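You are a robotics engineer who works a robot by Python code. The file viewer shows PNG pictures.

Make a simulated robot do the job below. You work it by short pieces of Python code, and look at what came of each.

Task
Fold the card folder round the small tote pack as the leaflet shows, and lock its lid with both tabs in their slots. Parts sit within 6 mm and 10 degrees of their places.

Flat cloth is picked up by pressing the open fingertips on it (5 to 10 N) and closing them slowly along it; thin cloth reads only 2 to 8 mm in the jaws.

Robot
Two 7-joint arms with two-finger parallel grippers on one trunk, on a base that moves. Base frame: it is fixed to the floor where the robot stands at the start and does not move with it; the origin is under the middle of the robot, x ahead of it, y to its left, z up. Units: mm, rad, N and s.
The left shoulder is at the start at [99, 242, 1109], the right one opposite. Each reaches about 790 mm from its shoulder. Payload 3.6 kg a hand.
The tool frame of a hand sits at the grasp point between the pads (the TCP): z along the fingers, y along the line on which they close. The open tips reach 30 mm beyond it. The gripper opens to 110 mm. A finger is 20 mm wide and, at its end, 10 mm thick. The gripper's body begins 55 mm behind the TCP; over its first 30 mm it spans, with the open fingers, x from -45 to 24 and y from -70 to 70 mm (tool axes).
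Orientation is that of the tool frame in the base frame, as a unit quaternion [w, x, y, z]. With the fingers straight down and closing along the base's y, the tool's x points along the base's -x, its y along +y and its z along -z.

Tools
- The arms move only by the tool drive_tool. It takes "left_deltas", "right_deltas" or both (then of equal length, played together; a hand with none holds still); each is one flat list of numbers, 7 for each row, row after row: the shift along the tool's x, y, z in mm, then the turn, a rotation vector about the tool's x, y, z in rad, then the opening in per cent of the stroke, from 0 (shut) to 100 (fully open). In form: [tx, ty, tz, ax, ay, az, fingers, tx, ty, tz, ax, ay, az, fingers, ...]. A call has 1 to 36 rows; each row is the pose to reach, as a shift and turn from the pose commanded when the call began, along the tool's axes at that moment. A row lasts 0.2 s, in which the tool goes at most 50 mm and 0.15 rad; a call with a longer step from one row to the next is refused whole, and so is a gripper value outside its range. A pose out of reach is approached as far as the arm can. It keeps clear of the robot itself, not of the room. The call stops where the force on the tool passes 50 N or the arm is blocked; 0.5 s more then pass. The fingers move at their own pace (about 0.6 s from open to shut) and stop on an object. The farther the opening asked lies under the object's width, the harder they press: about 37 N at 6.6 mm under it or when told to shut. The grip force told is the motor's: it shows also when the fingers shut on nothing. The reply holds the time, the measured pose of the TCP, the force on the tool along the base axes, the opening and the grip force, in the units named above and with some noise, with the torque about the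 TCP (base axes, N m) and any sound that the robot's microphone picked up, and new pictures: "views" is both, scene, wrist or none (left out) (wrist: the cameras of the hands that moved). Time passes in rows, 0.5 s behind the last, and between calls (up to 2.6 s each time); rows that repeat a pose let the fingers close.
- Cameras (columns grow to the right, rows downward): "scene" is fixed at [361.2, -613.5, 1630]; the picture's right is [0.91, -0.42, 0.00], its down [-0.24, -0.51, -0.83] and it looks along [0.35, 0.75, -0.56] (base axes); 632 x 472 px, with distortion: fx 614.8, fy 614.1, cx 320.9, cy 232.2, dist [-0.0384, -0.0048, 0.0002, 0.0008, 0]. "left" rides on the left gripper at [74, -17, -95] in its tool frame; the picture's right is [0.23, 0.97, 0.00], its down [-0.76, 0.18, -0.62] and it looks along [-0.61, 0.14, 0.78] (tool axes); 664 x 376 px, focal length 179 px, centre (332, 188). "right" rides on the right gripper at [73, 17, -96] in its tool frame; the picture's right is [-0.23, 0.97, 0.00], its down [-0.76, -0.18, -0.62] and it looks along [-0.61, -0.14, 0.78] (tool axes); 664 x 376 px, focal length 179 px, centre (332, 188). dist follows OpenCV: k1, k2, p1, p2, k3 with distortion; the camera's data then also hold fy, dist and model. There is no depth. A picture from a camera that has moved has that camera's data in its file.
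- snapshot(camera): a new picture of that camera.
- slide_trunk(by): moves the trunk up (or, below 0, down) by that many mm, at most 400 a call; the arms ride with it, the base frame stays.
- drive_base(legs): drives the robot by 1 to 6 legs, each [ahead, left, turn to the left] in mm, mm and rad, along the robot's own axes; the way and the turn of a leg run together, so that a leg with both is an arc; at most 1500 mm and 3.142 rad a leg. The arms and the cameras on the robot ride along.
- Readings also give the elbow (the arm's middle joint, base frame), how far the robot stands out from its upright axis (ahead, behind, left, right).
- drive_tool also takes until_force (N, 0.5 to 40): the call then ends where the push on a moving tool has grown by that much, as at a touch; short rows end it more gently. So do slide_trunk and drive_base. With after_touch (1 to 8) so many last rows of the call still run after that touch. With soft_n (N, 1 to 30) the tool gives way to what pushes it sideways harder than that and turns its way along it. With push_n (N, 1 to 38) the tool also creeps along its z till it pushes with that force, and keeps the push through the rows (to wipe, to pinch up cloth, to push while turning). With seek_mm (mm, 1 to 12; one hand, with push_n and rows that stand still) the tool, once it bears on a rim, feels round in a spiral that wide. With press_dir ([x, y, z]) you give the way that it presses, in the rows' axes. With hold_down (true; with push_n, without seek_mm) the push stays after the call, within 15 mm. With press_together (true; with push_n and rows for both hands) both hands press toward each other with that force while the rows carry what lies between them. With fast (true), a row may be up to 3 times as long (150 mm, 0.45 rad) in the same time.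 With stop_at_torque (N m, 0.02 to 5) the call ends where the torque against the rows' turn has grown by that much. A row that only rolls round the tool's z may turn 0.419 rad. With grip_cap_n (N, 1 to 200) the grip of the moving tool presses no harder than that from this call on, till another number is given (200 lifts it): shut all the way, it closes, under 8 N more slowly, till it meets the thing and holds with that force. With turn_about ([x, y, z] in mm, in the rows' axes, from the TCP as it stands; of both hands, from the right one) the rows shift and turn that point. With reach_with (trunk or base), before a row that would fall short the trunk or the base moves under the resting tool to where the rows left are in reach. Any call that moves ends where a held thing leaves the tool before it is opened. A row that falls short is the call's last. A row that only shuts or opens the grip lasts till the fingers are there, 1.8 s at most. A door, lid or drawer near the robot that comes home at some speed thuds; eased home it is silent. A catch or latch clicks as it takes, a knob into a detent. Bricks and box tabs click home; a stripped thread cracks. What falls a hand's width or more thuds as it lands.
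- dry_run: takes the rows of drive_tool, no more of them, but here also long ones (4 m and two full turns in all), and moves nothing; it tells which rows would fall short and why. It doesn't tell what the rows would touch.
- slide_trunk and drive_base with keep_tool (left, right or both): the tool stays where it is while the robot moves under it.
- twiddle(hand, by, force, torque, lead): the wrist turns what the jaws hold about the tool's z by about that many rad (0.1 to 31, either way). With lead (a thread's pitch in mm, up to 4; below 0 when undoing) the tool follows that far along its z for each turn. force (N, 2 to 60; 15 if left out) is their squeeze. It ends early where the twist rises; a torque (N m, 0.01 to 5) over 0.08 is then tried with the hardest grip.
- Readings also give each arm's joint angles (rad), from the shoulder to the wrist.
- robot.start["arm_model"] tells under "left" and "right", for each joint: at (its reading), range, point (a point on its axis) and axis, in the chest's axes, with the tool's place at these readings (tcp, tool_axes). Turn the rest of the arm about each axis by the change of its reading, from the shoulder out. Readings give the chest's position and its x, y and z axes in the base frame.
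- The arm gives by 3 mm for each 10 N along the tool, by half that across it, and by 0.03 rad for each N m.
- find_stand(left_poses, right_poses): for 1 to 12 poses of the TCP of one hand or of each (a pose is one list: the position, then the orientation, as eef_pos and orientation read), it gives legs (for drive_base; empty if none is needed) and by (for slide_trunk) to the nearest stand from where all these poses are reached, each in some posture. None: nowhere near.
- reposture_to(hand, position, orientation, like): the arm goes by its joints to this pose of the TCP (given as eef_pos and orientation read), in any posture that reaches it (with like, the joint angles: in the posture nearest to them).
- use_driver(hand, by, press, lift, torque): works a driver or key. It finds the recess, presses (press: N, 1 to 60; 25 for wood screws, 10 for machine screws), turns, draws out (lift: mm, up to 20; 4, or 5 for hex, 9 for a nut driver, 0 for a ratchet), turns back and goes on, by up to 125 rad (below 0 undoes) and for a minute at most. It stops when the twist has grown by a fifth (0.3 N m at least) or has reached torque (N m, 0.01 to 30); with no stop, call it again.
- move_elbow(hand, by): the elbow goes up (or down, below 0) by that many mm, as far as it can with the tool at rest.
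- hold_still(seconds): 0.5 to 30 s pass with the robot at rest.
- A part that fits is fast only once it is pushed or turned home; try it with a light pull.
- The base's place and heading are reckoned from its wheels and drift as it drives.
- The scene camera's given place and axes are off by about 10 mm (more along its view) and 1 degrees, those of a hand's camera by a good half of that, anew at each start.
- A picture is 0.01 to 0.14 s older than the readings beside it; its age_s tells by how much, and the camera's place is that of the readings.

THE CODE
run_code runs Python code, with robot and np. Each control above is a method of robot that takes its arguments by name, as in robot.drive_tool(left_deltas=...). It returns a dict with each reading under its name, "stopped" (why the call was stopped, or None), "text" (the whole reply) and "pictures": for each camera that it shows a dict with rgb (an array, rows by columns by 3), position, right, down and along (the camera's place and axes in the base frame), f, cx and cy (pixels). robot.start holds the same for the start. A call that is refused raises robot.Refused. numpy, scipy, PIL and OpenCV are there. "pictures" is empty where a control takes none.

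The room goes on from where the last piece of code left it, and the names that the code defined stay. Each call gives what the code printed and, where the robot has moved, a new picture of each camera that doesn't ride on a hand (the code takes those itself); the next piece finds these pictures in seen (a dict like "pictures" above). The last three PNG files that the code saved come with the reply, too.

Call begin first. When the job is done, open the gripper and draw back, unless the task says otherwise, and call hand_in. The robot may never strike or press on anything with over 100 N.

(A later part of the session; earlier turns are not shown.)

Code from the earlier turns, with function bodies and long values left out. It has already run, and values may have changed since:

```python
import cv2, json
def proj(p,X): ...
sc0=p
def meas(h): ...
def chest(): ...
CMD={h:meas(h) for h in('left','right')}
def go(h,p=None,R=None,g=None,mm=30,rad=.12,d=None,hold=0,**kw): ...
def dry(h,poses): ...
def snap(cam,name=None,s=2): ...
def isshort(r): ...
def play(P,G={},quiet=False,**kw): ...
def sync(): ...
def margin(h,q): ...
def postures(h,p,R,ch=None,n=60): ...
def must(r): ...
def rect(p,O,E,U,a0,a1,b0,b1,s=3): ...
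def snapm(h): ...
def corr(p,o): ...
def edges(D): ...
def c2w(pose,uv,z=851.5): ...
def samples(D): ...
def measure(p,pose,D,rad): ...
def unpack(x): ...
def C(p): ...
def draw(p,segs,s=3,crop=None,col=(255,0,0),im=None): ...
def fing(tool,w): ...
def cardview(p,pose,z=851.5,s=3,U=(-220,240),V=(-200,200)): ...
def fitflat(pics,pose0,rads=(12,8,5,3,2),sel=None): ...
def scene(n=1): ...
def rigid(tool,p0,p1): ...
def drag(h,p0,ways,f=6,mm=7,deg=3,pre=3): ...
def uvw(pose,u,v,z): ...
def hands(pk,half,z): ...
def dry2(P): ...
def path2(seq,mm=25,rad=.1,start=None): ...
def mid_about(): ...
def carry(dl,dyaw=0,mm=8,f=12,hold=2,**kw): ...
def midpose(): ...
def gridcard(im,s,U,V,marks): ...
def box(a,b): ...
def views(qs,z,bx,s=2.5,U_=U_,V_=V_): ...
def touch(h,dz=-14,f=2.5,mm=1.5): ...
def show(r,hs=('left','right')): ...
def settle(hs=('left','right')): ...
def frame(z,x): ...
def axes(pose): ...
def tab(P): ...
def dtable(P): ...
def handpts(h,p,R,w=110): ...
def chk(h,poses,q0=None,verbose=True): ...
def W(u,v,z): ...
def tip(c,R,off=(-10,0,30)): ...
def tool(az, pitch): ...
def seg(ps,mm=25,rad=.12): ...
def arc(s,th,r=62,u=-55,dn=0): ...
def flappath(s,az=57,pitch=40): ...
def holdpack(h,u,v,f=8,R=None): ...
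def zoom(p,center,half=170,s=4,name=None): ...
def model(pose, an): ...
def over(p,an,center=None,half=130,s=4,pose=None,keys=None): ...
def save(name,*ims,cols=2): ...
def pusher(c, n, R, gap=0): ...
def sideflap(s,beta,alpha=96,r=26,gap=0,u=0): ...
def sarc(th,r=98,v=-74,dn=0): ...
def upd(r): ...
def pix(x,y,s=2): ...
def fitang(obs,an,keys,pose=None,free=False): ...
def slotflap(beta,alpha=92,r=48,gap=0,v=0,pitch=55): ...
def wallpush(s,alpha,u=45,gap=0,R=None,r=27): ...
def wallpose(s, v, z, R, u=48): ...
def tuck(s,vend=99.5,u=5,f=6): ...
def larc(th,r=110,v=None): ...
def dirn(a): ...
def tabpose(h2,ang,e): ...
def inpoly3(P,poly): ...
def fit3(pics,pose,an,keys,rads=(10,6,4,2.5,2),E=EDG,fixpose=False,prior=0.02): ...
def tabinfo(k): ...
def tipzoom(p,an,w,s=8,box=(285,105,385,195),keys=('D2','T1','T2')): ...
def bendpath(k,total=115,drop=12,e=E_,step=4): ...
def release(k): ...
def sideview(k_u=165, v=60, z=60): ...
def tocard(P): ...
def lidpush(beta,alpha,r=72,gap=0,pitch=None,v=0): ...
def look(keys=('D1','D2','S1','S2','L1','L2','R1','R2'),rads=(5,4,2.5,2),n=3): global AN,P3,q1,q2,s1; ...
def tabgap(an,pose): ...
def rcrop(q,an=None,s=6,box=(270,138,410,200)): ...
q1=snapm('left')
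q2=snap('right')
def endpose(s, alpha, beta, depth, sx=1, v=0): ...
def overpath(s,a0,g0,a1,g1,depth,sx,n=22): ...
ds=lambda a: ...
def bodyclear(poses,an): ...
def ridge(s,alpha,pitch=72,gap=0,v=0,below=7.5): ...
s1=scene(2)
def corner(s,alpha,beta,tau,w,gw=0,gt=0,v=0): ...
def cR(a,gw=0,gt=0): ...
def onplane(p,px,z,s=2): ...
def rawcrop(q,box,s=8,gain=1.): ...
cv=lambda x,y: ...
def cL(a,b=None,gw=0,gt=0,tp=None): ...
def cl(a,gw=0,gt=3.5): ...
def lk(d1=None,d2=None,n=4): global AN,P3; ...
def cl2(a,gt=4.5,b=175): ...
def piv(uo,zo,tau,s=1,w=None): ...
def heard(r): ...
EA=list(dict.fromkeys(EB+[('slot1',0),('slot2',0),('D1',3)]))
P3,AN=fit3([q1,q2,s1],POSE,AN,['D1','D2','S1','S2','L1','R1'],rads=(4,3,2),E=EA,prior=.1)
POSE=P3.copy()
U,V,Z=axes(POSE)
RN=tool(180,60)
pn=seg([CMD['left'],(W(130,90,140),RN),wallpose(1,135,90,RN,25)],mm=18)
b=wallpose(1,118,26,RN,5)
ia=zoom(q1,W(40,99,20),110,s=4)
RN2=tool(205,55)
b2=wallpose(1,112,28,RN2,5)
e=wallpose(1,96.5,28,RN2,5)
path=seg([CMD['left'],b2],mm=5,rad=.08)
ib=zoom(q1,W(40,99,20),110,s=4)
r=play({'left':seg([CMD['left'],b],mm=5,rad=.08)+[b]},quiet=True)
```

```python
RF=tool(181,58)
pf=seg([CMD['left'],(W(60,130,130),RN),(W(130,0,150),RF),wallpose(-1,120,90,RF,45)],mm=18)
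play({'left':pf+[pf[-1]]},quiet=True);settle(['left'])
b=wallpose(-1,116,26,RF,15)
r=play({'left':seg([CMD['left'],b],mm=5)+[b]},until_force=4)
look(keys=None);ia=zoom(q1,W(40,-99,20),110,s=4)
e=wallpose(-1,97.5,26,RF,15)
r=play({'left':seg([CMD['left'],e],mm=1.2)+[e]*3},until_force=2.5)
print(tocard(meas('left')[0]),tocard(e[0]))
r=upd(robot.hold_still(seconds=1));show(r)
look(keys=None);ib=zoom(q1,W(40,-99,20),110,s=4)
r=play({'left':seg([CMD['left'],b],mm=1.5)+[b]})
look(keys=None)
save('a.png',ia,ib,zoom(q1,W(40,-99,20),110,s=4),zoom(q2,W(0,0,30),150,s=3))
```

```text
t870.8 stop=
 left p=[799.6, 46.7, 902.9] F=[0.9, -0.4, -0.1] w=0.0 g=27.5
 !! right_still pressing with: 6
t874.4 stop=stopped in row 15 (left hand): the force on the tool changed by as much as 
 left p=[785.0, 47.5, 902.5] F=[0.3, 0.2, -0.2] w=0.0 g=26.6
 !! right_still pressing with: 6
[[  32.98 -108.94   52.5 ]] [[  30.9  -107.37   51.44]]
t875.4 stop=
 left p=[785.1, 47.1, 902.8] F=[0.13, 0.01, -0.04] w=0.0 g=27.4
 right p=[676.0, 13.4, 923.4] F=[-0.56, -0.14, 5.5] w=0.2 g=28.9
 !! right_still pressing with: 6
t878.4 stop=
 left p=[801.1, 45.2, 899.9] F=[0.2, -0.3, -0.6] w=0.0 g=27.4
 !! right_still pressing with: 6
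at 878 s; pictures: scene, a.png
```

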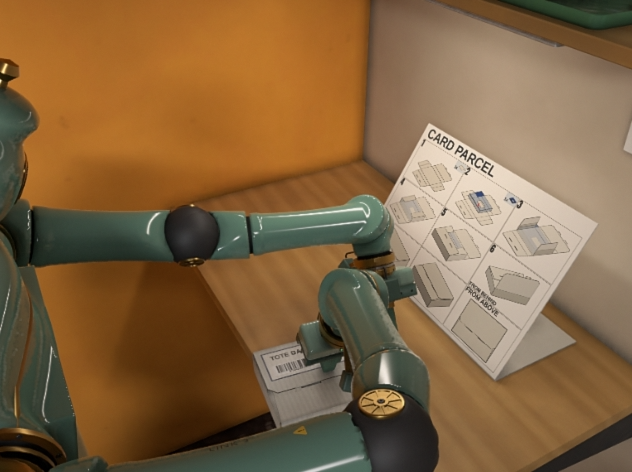

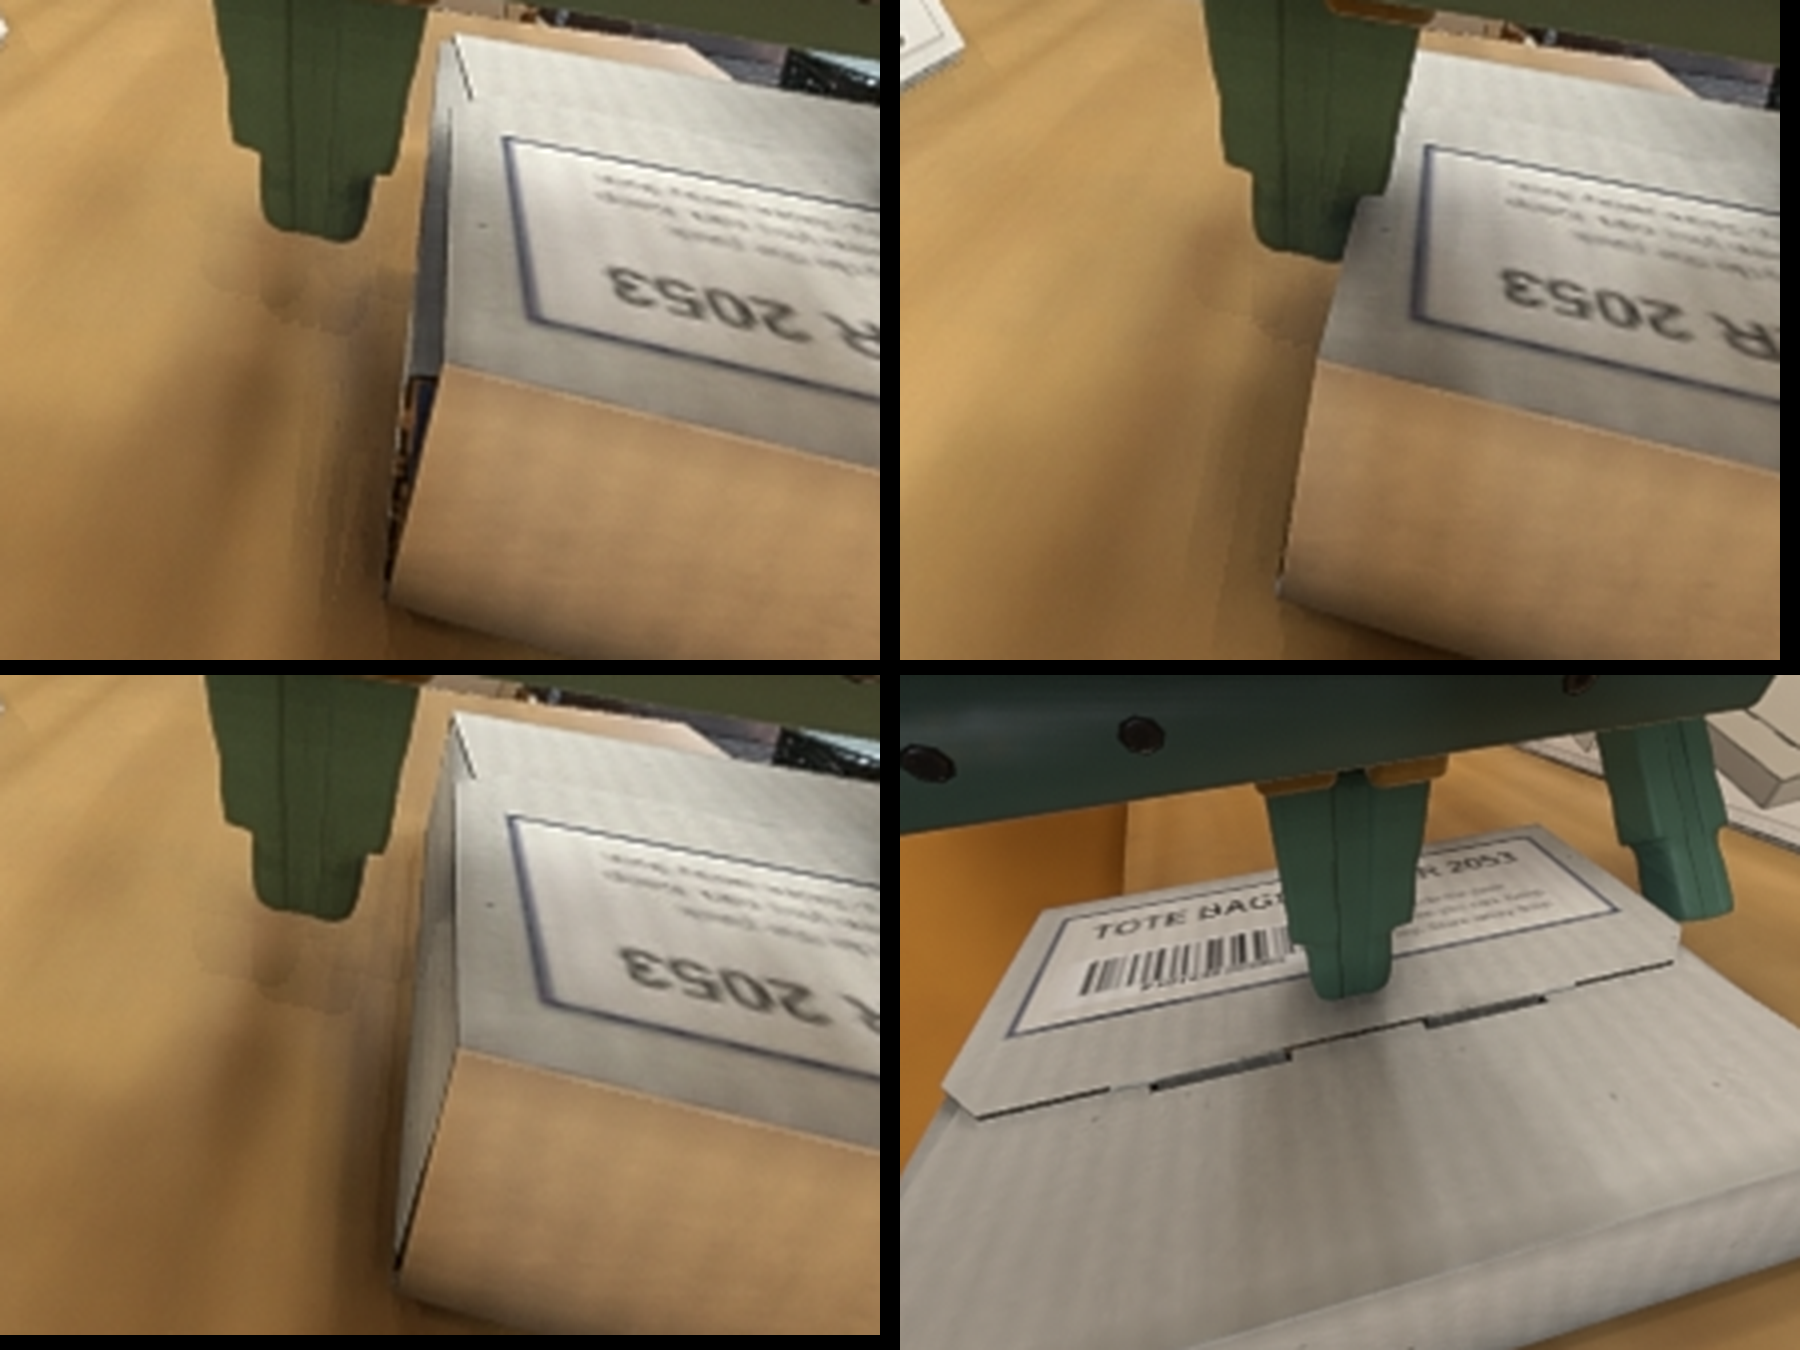

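```python
pb=seg([CMD['left'],wallpose(-1,120,95,RF,45),(W(150,-20,150),RN),(W(150,60,130),RN)],mm=15)
r=play({'left':pb},quiet=True);print(heard(r));settle(['left'])
def ft(): return tocard(meas('right')[0]+meas('right')[1]@np.array([10,0,30.]))[0].round(1)
def rp(n=4):
    qs=[snap('right') for i in range(n)];q=qs[0];q['rgb']=np.mean([x['rgb'] for x in qs],0).astype(np.uint8);q['h']='right';return q
def strip(q,txt):
    uv=proj(C(q),W(-21,0,43))[0];x=int(664-uv[0]);y=int(376-uv[1])
    im=rawcrop(q,(x-80,y-22,x+80,y+22),s=5,gain=1.1);cv2.putText(im,txt,(5,25),0,.8,(255,0,0),2);return im
CMD['right']=meas('right');p,R=CMD['right'];ims=[strip(rp(),'pressed %s'%ft())];QS=[]
for d in (2,3,4,5,6,7,9,12):
    r=play({'right':seg([CMD['right'],(p+Z*d,R)],mm=.5)+[(p+Z*d,R)]},quiet=True)
    q=rp();QS.append(q);print(d,ft(),r['right_wrist_force'],heard(r));ims.append(strip(q,'%d %s'%(d,ft())))
r=upd(robot.hold_still(seconds=5));print(heard(r));ims.append(strip(rp(),'wait'))
save('a.png',*ims,cols=2)
```

```text
[]
2 [-7.1 -2.7 42.1] [-0.9, -0.4, 2.3] []
3 [-7.  -2.6 42.1] [1.5, -0.8, 1.4] []
4 [-7.1 -2.  43.8] [-0.2, 0.0, 0.2] []
5 [-7.3 -2.9 42.7] [0.0, 0.0, -0.4] []
6 [-7.8 -2.8 44.1] [0.5, 0.3, 0.0] []
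7 [-8.5 -3.2 44.4] [-0.9, 0.3, -0.3] []
9 [-8.2 -1.6 47.7] [-0.3, 0.4, -0.2] []
12 [-8.  -1.5 48.5] [-0.1, 0.1, -0.6] []
[]
at 896 s; pictures: scene, a.png
```

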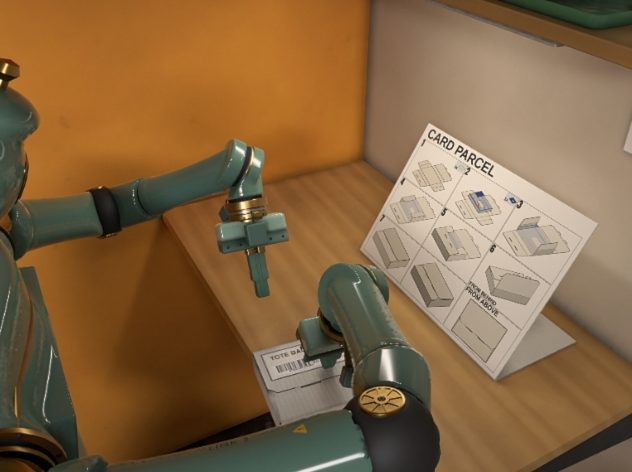

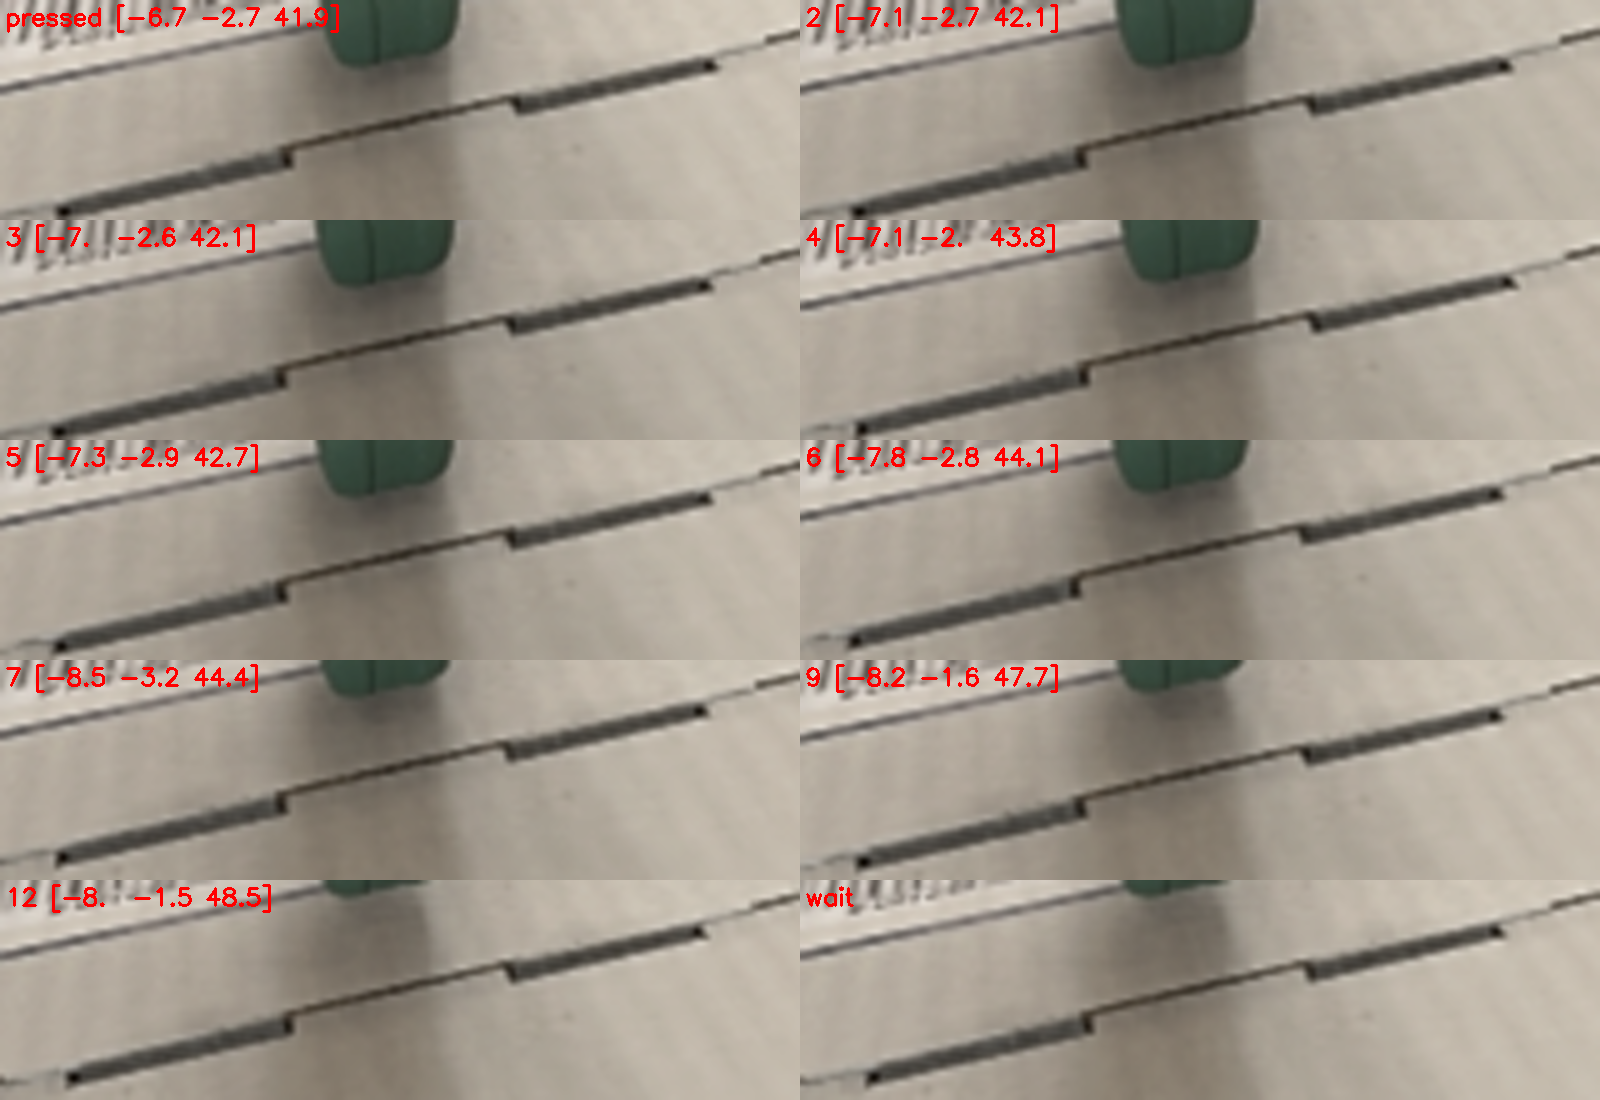

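```python
r=play({'right':seg([CMD['right'],(p+Z*35-U*5,R)],mm=3)},quiet=True);print(heard(r),ft())
r=upd(robot.hold_still(seconds=10));print(heard(r))
look(keys=None,n=4)
AN.update(L1=88,L2=92,R1=90,R2=90,S1=88,S2=91,D1=87,D2=92)
P3,AN=fit3([q1,q2,s1],POSE,AN,['D1','D2','S1','S2','L1','R1'],rads=(4,3,2),E=EA,prior=.1);tabgap(AN,P3)
save('a.png',over(q2,AN,center=W(0,0,20),half=150,s=3.2,pose=P3) if False else zoom(q2,W(0,0,20),160,s=3),zoom(q1,W(0,0,20),120),strip(q2,'free'),ims[0])
```

```text
[] [-10.8  -2.8  72.9]
[]
fit3 [673.21  23.92  86.02] {'D1': 89.6, 'D2': 89.0, 'S1': 86.5, 'S2': 90.7, 'L1': 87.1, 'R1': 88.0} med 0.38 [117, 213, 148]
tab tip [[-21.09  33.71  33.06]] slot [[-22.07  33.71  42.01]]
at 908 s; pictures: scene, a.png
```

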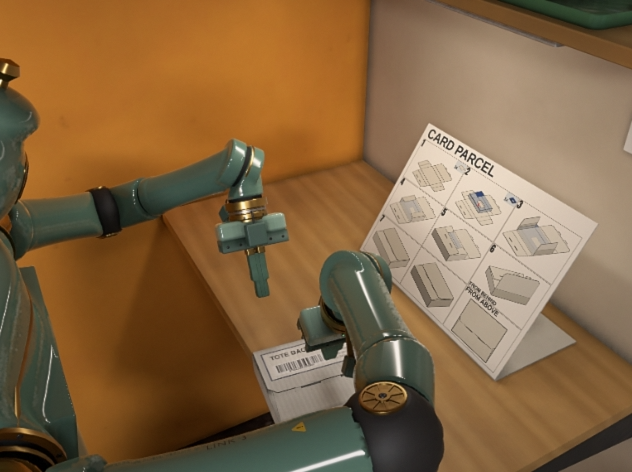

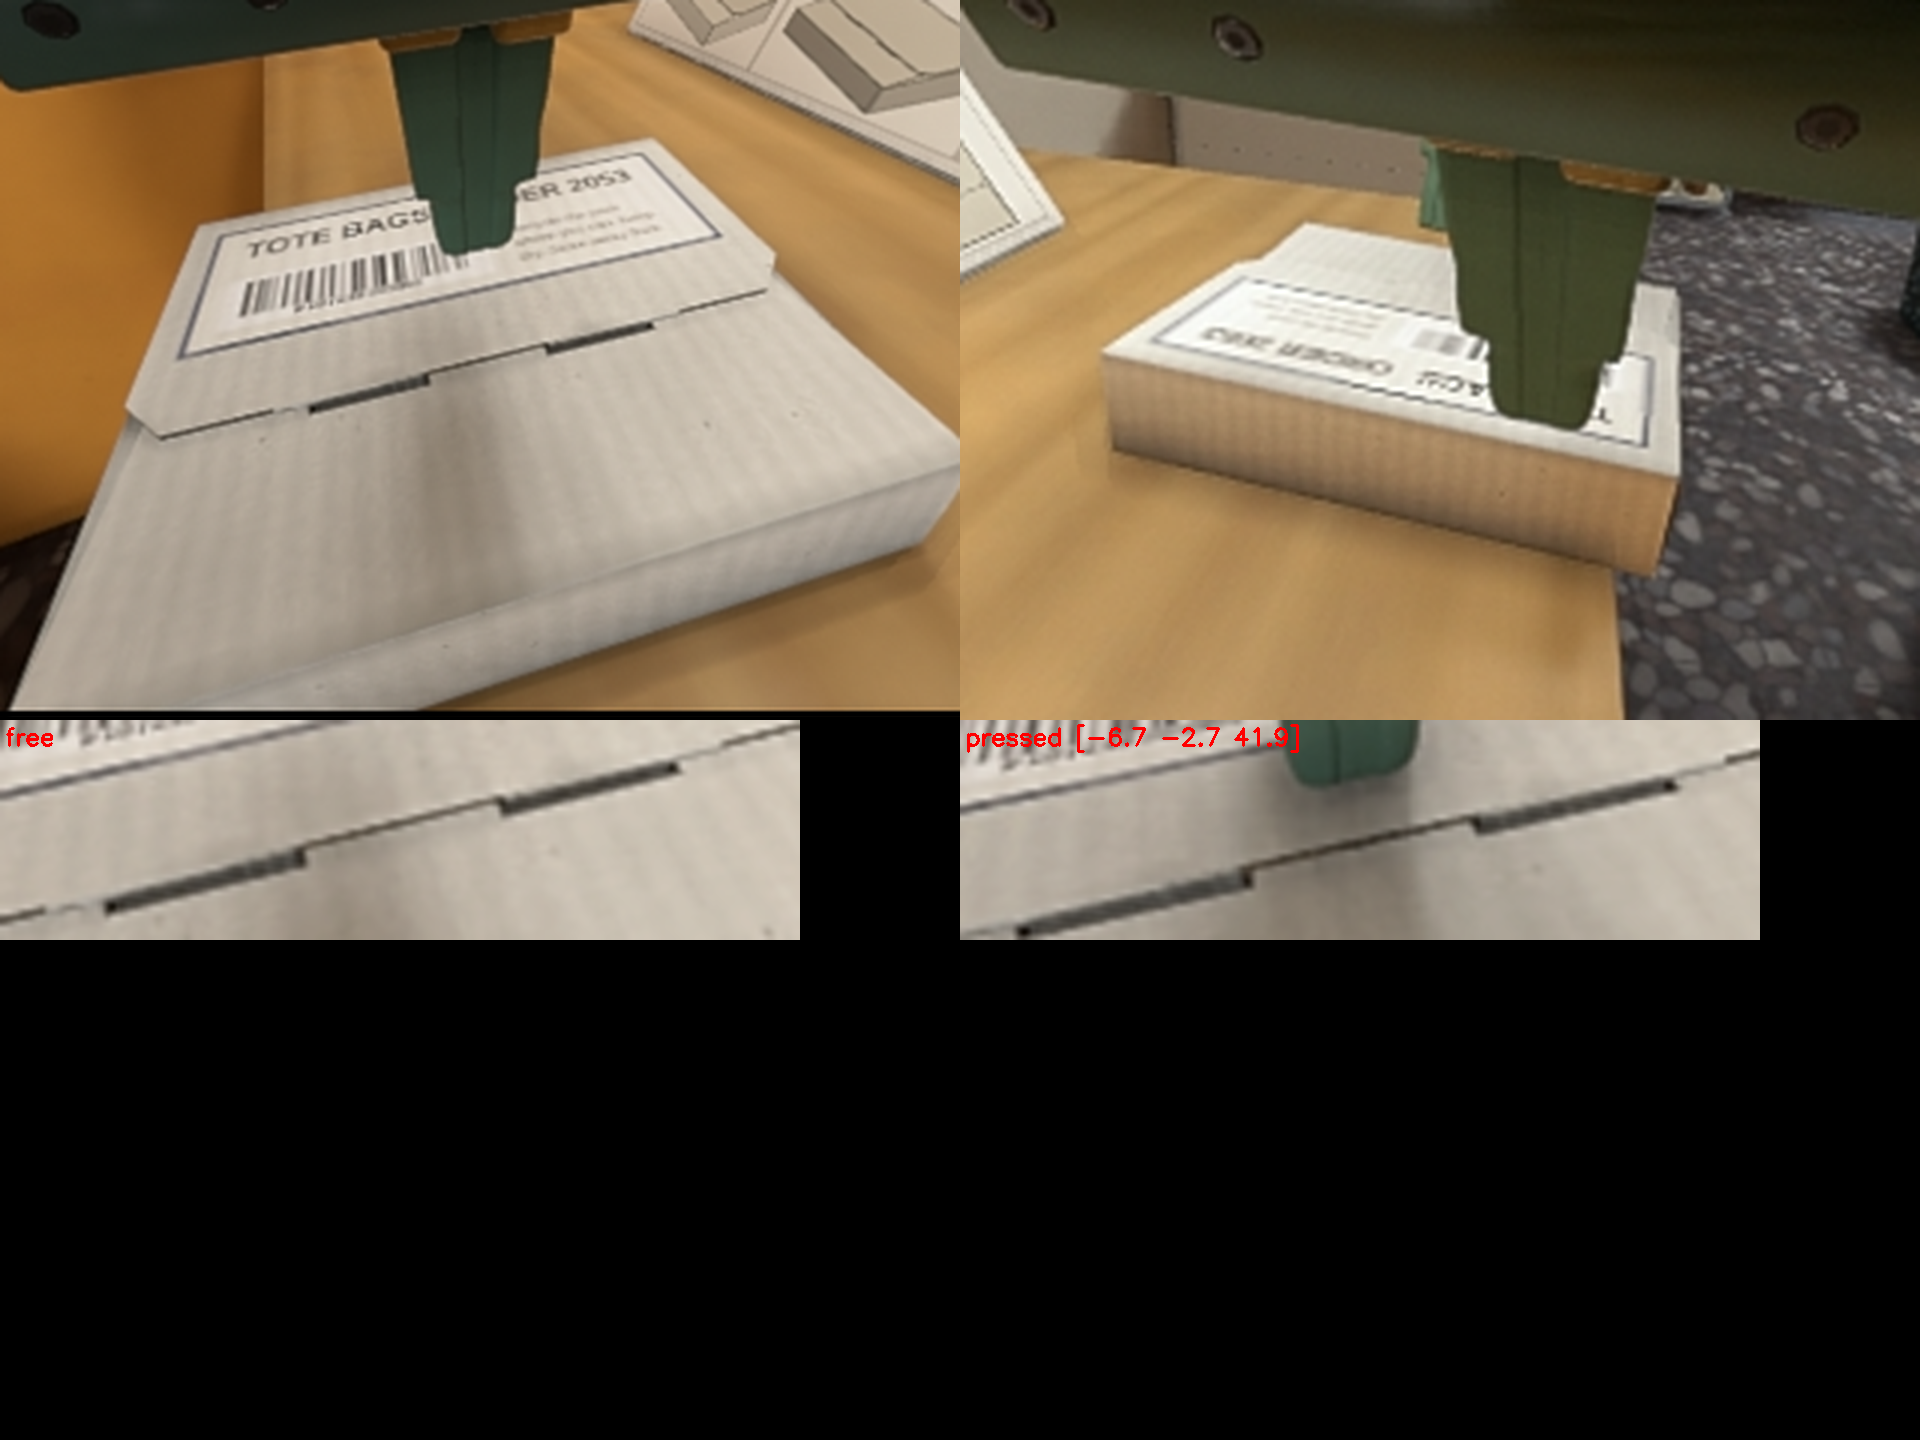

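```python
POSE=P3.copy();U,V,Z=axes(POSE);RN=tool(180,60)
settle()
go('right',d=45*Z-50*U,mm=15,quiet=True)
pn=seg([CMD['left'],wallpose(1,130,90,RN,30),wallpose(1,115,24,RN,-4)],mm=10)
r=play({'left':pn+[pn[-1]]},until_force=4,quiet=True)
e=wallpose(1,58,24,RN,-4)
r=play({'left':seg([CMD['left'],e],mm=2)+[e]},until_force=3);print(heard(r))
r=play({'left':seg([CMD['left'],wallpose(1,80,24,RN,-4)],mm=3)},quiet=True)
r=play({'left':seg([CMD['left'],wallpose(1,100,90,RN,40)],mm=10)},quiet=True);settle()
look(keys=None,n=3)
P3,AN=fit3([q1,q2,s1],np.r_[POSE[:2]-40*V[:2],POSE[2]],AN,[],rads=(10,6,4,2),E=EA,prior=.02)
P3,AN=fit3([q1,q2,s1],P3,AN,['D1','D2','S1','S2','L1','R1'],rads=(3,2),E=EA,prior=.1)
save('a.png',over(q2,AN,s=2,pose=P3),over(q1,AN,s=2,pose=P3),cols=1)
```

```text
t925.0 stop=
 left p=[607.3, 40.8, 900.7] F=[-0.8, -0.8, -1.0] w=0.0 g=26.3
[]
fit3 [714.31  19.7   85.54] {} med 0.49 [144, 257, 178]
fit3 [714.02  19.72  85.52] {'D1': 90.1, 'D2': 88.4, 'S1': 86.7, 'S2': 90.5, 'L1': 93.9, 'R1': 88.0} med 0.46 [162, 243, 167]
at 930 s; pictures: scene, a.png
```

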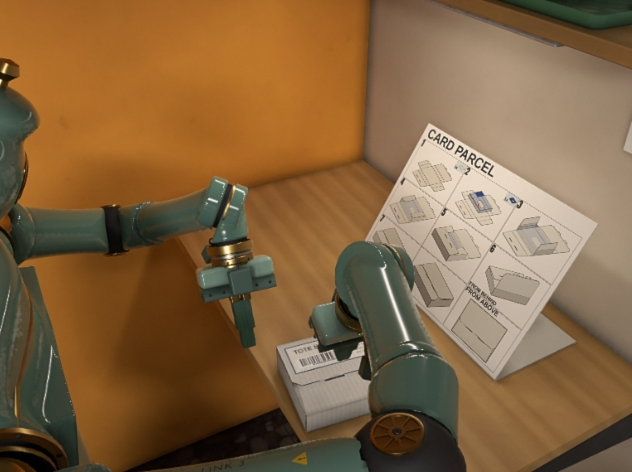

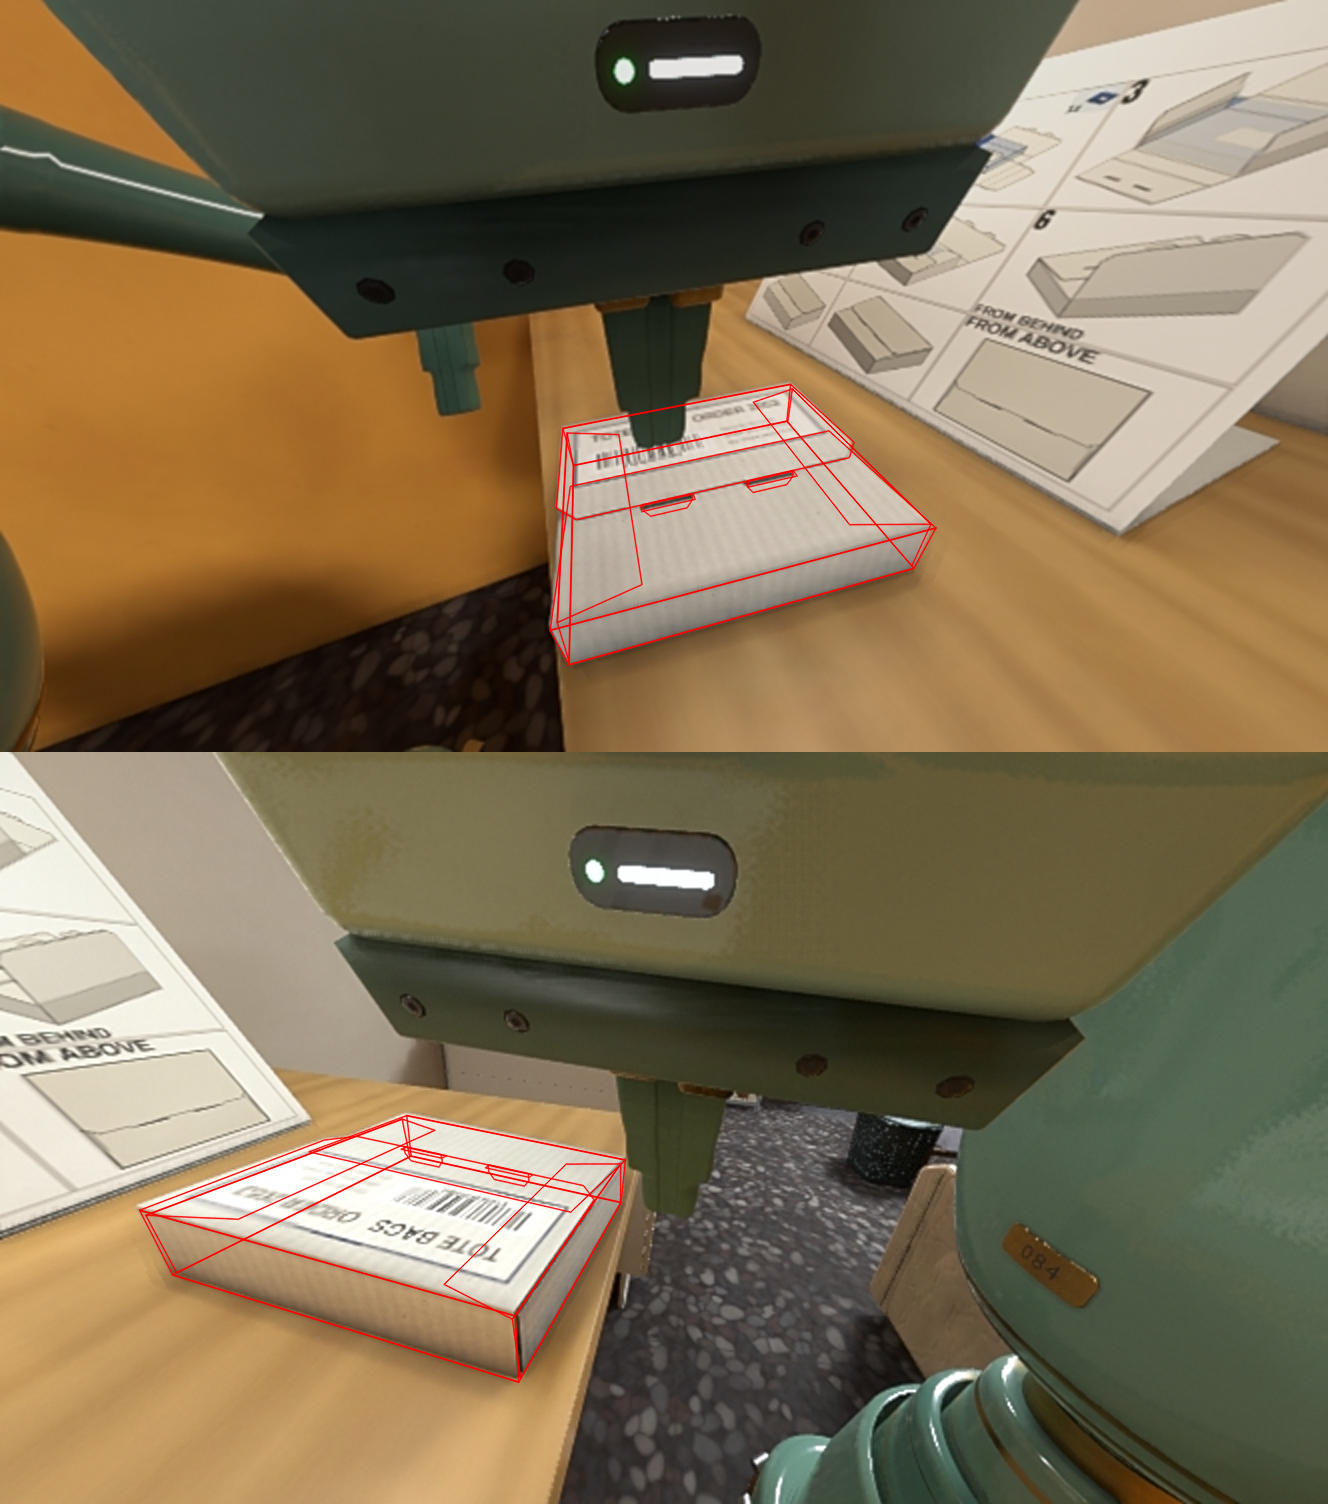

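```python
POSE=P3.copy();U,V,Z=axes(POSE);RA=tool(0,68)
a0=tip(W(-8,0,54),RA,off=(10,0,30));a1=tip(W(-8,0,41),RA,off=(10,0,30))
r=play({'right':seg([CMD['right'],(a0[0]+20*Z,RA),a0],mm=10)+[a0]},quiet=True);print(heard(r),ft())
ims=[strip(rp(),'before')]
r=play({'right':seg([CMD['right'],a1],mm=.7)},until_force=2.5);print(ft())
r=play({'right':[CMD['right']]*8},push_n=4,press_dir=[float(x) for x in CMD['right'][1].T@(-Z)]);print(ft())
ims.append(strip(rp(),'pressed'))
p,R=CMD['right']
r=play({'right':[(p+Z*d,R) for d in np.arange(.5,15.1,.5)]});print(ft())
ims.append(strip(rp(),'released'))
r=upd(robot.hold_still(seconds=15));print(heard(r))
ims.append(strip(rp(),'15 s later'))
q1=snap('left');q1['h']='left'
save('a.png',*ims,cols=2);save('b.png',zoom(q1,W(20,80,20),90,s=6))
```

```text
[] [-7.9 -0.3 53.8]
t936.1 stop=
 right p=[712.4, 8.7, 923.6] F=[0.8, 0.6, 0.5] w=0.2 g=28.9
[-9.2  0.8 42. ]
t937.9 stop=
 right p=[711.9, 9.4, 924.0] F=[-0.83, -0.44, 3.51] w=0.2 g=29.0
[-8.6  1.4 42.4]
t944.0 stop=
 right p=[712.7, 9.2, 936.6] F=[-0.2, 0.5, 0.3] w=0.2 g=29.3
[-8.8  0.6 55. ]
[]
at 959 s; pictures: scene, a.png, b.png
```

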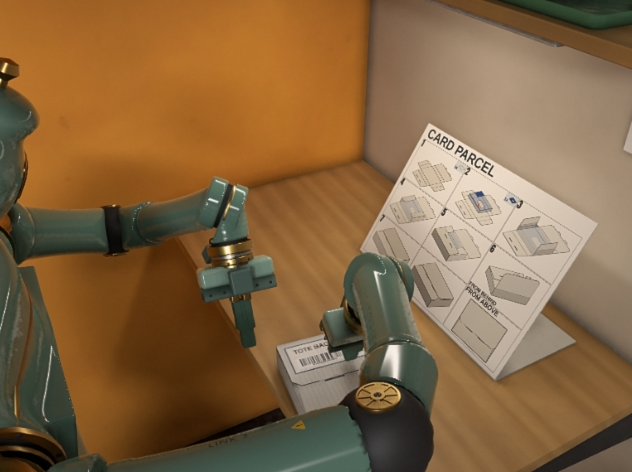

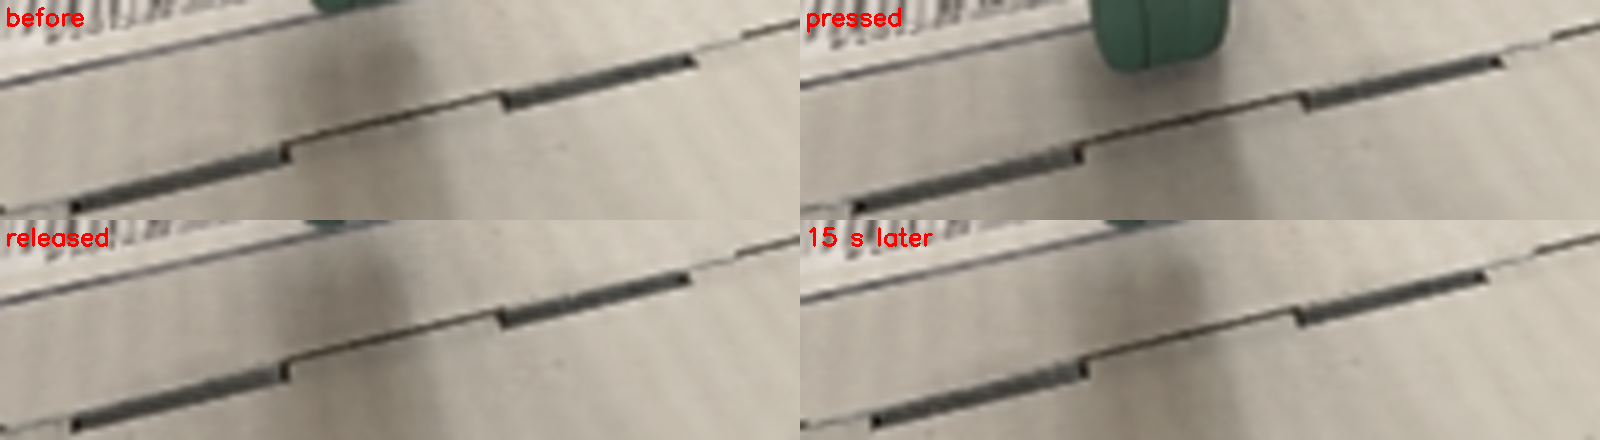

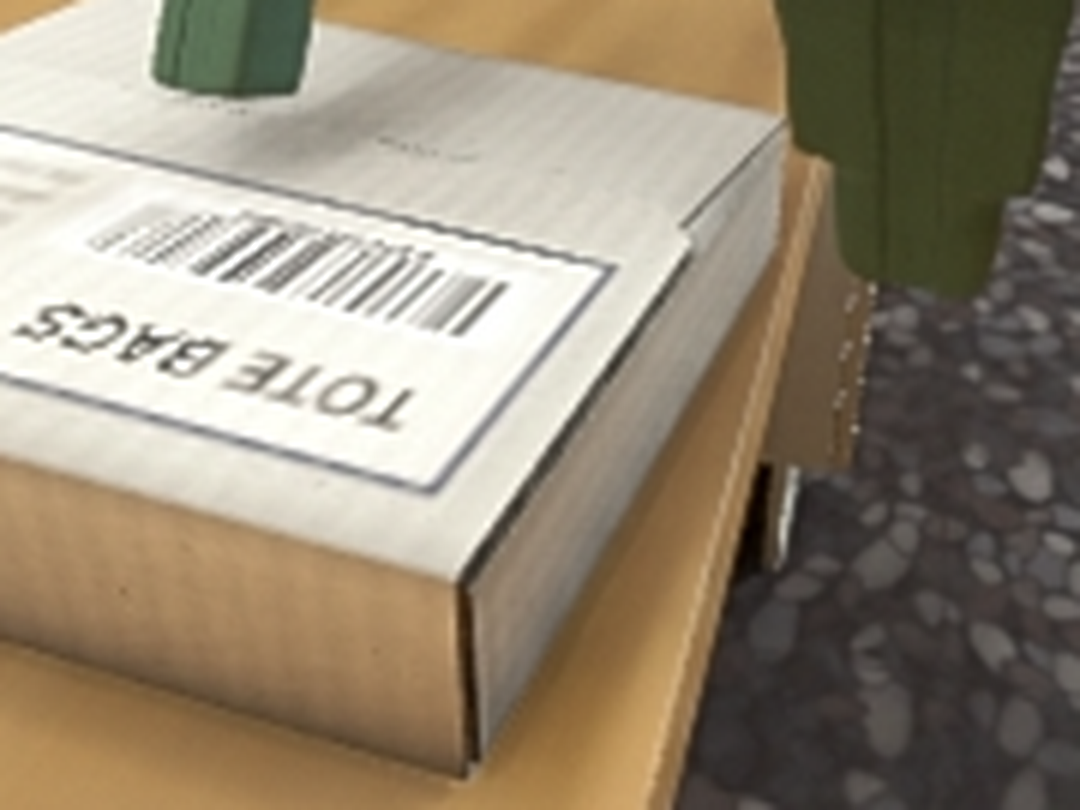

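```python
settle()
pr=seg([CMD['right'],(CMD['right'][0]+50*Z,RA),(W(-200,40,190),tool(0,65))],mm=18)
pl=seg([CMD['left'],(CMD['left'][0]+30*Z+20*U,RN),(W(210,60,190),RN)],mm=18)
chk('right',pr);chk('left',pl)
r=play({'right':pr+[pr[-1]]*3,'left':pl+[pl[-1]]*3},{'right':[0]*5+[100],'left':[0]*5+[100]})
r=upd(robot.hold_still(seconds=10));show(r)
look(keys=None,n=4)
P3,AN=fit3([q1,q2,s1],POSE,dict(AN,L1=90),['D1','D2','S1','S2','L1','R1'],rads=(3,2),E=EA,prior=.1)
save('a.png',zoom(q2,W(0,0,20),100,s=4.5),zoom(q1,W(0,0,20),100,s=4.5),zoom(s1,W(0,0,20),100,s=4.5),cv2.addWeighted(sc0['rgb'],.5,s1['rgb'],.5,0))
```

```text
right err 0.0 margin 0.52 clear arm/hand/wall [157. 139. 636.] q [ 2.01  0.93 -1.75  1.88  2.34 -1.39 -0.13] elbow [ 475. -486. 1212.]
left err 0.2 margin 0.36 clear arm/hand/wall [169. 143. 171.] q [ 1.3   0.74 -0.72  1.53  2.5  -2.28 -0.15] elbow [ 436.  425. 1077.]
t963.2 stop=
 right p=[659.5, -174.8, 1037.4] F=[-0.01, -0.05, -0.02] w=109.7 g=0.0
 left p=[669.1, 233.4, 1040.6] F=[0.02, -0.5, 0.02] w=109.6 g=0.1
t973.2 stop=
 left p=[669.2, 233.5, 1040.5] F=[-0.03, 0.05, -0.05] w=109.6 g=0.0
 right p=[659.7, -174.7, 1037.2] F=[-0.02, 0.0, -0.06] w=109.7 g=0.1
fit3 [712.62  20.02  85.48] {'D1': 89.3, 'D2': 89.8, 'S1': 89.1, 'S2': 89.2, 'L1': 89.7, 'R1': 91.9} med 0.24 [168, 248, 170]
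at 973 s; pictures: scene, a.png
```

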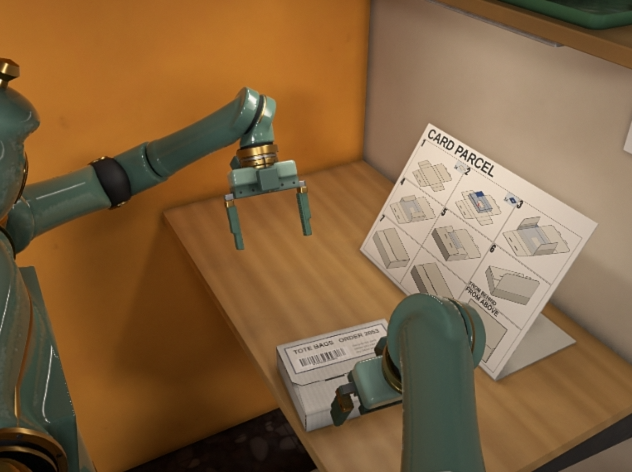

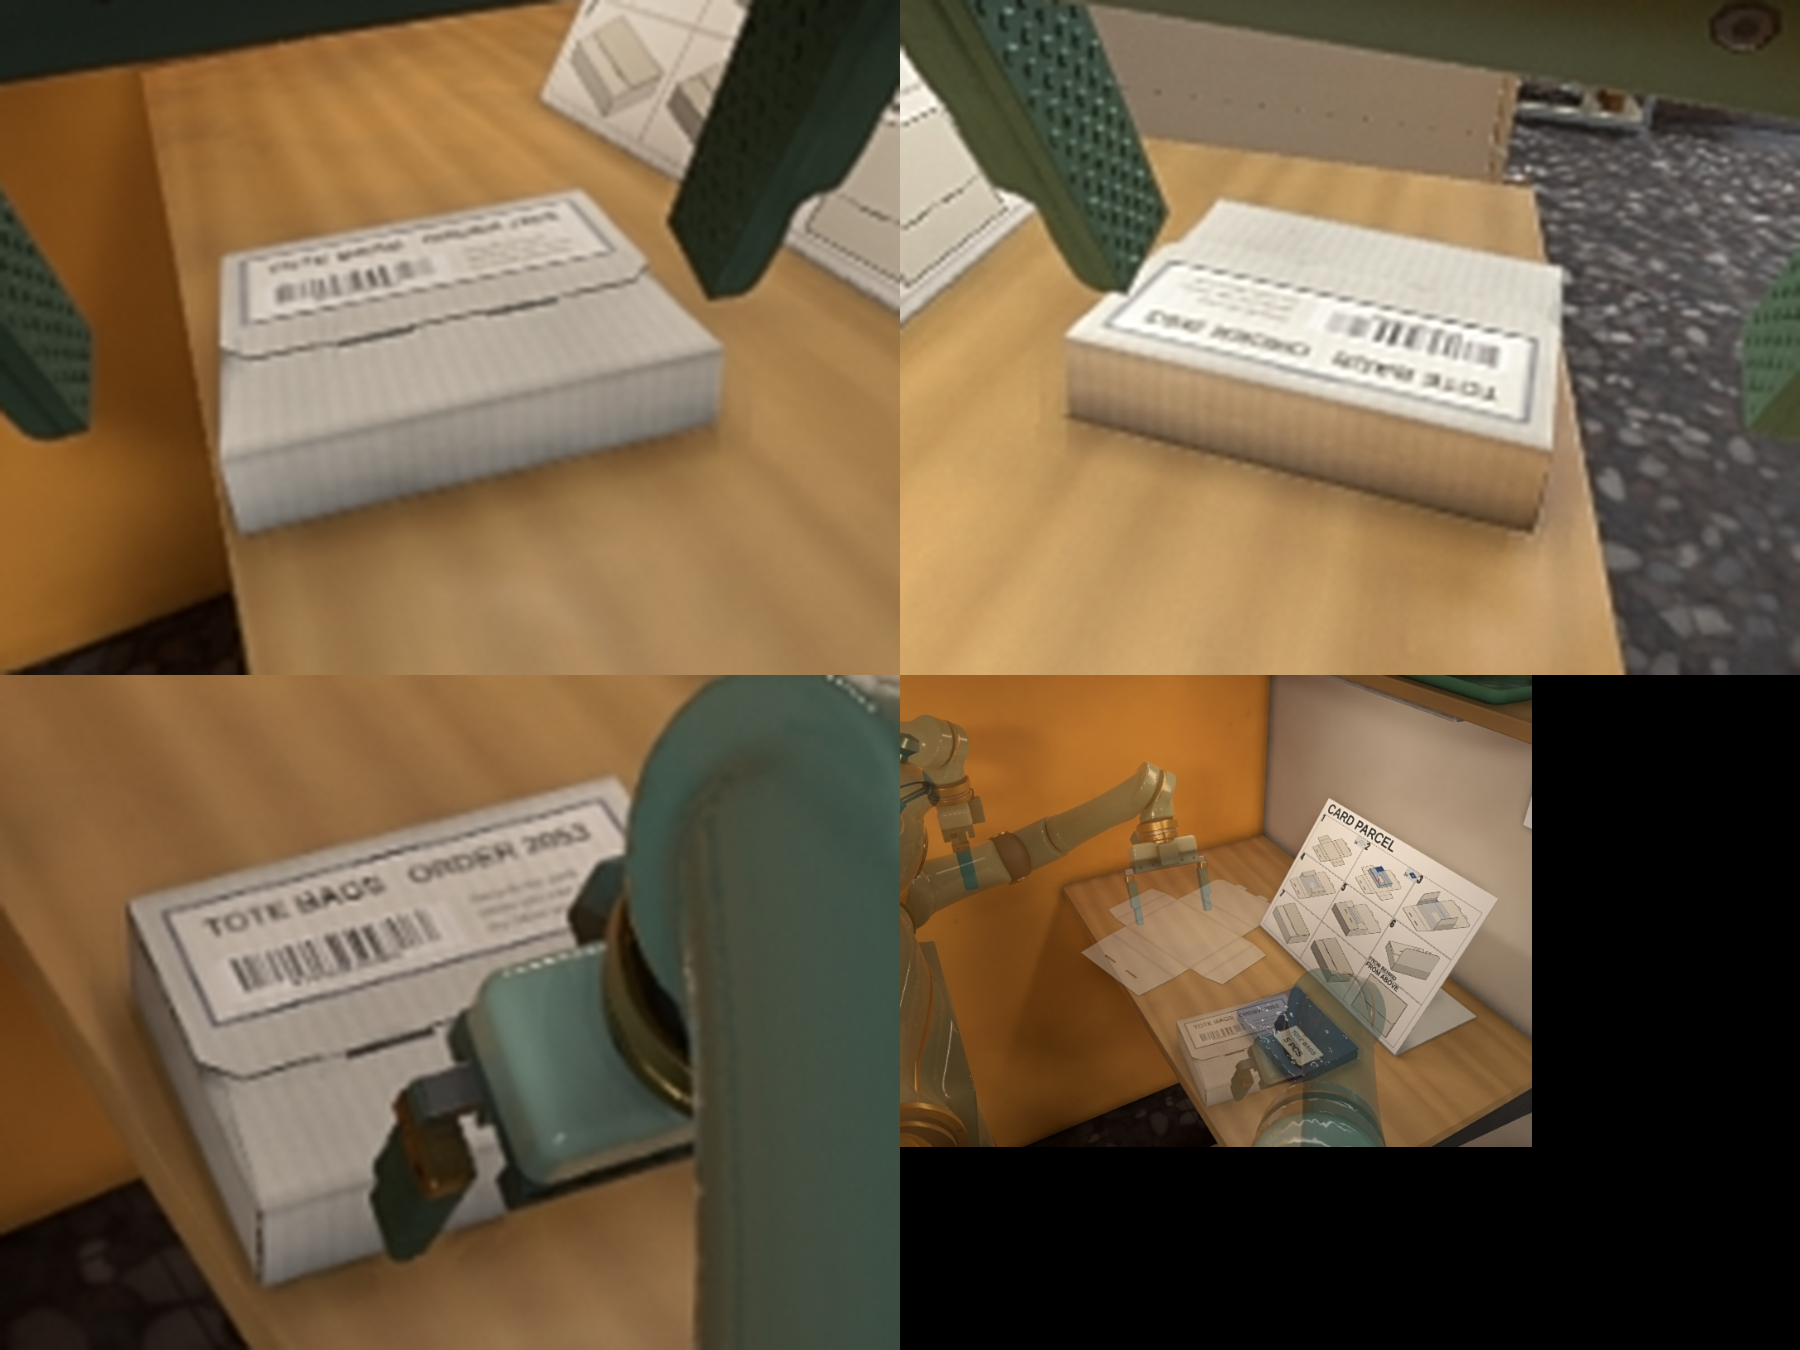

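Request:
hand_in()

```text
Handed in.
```

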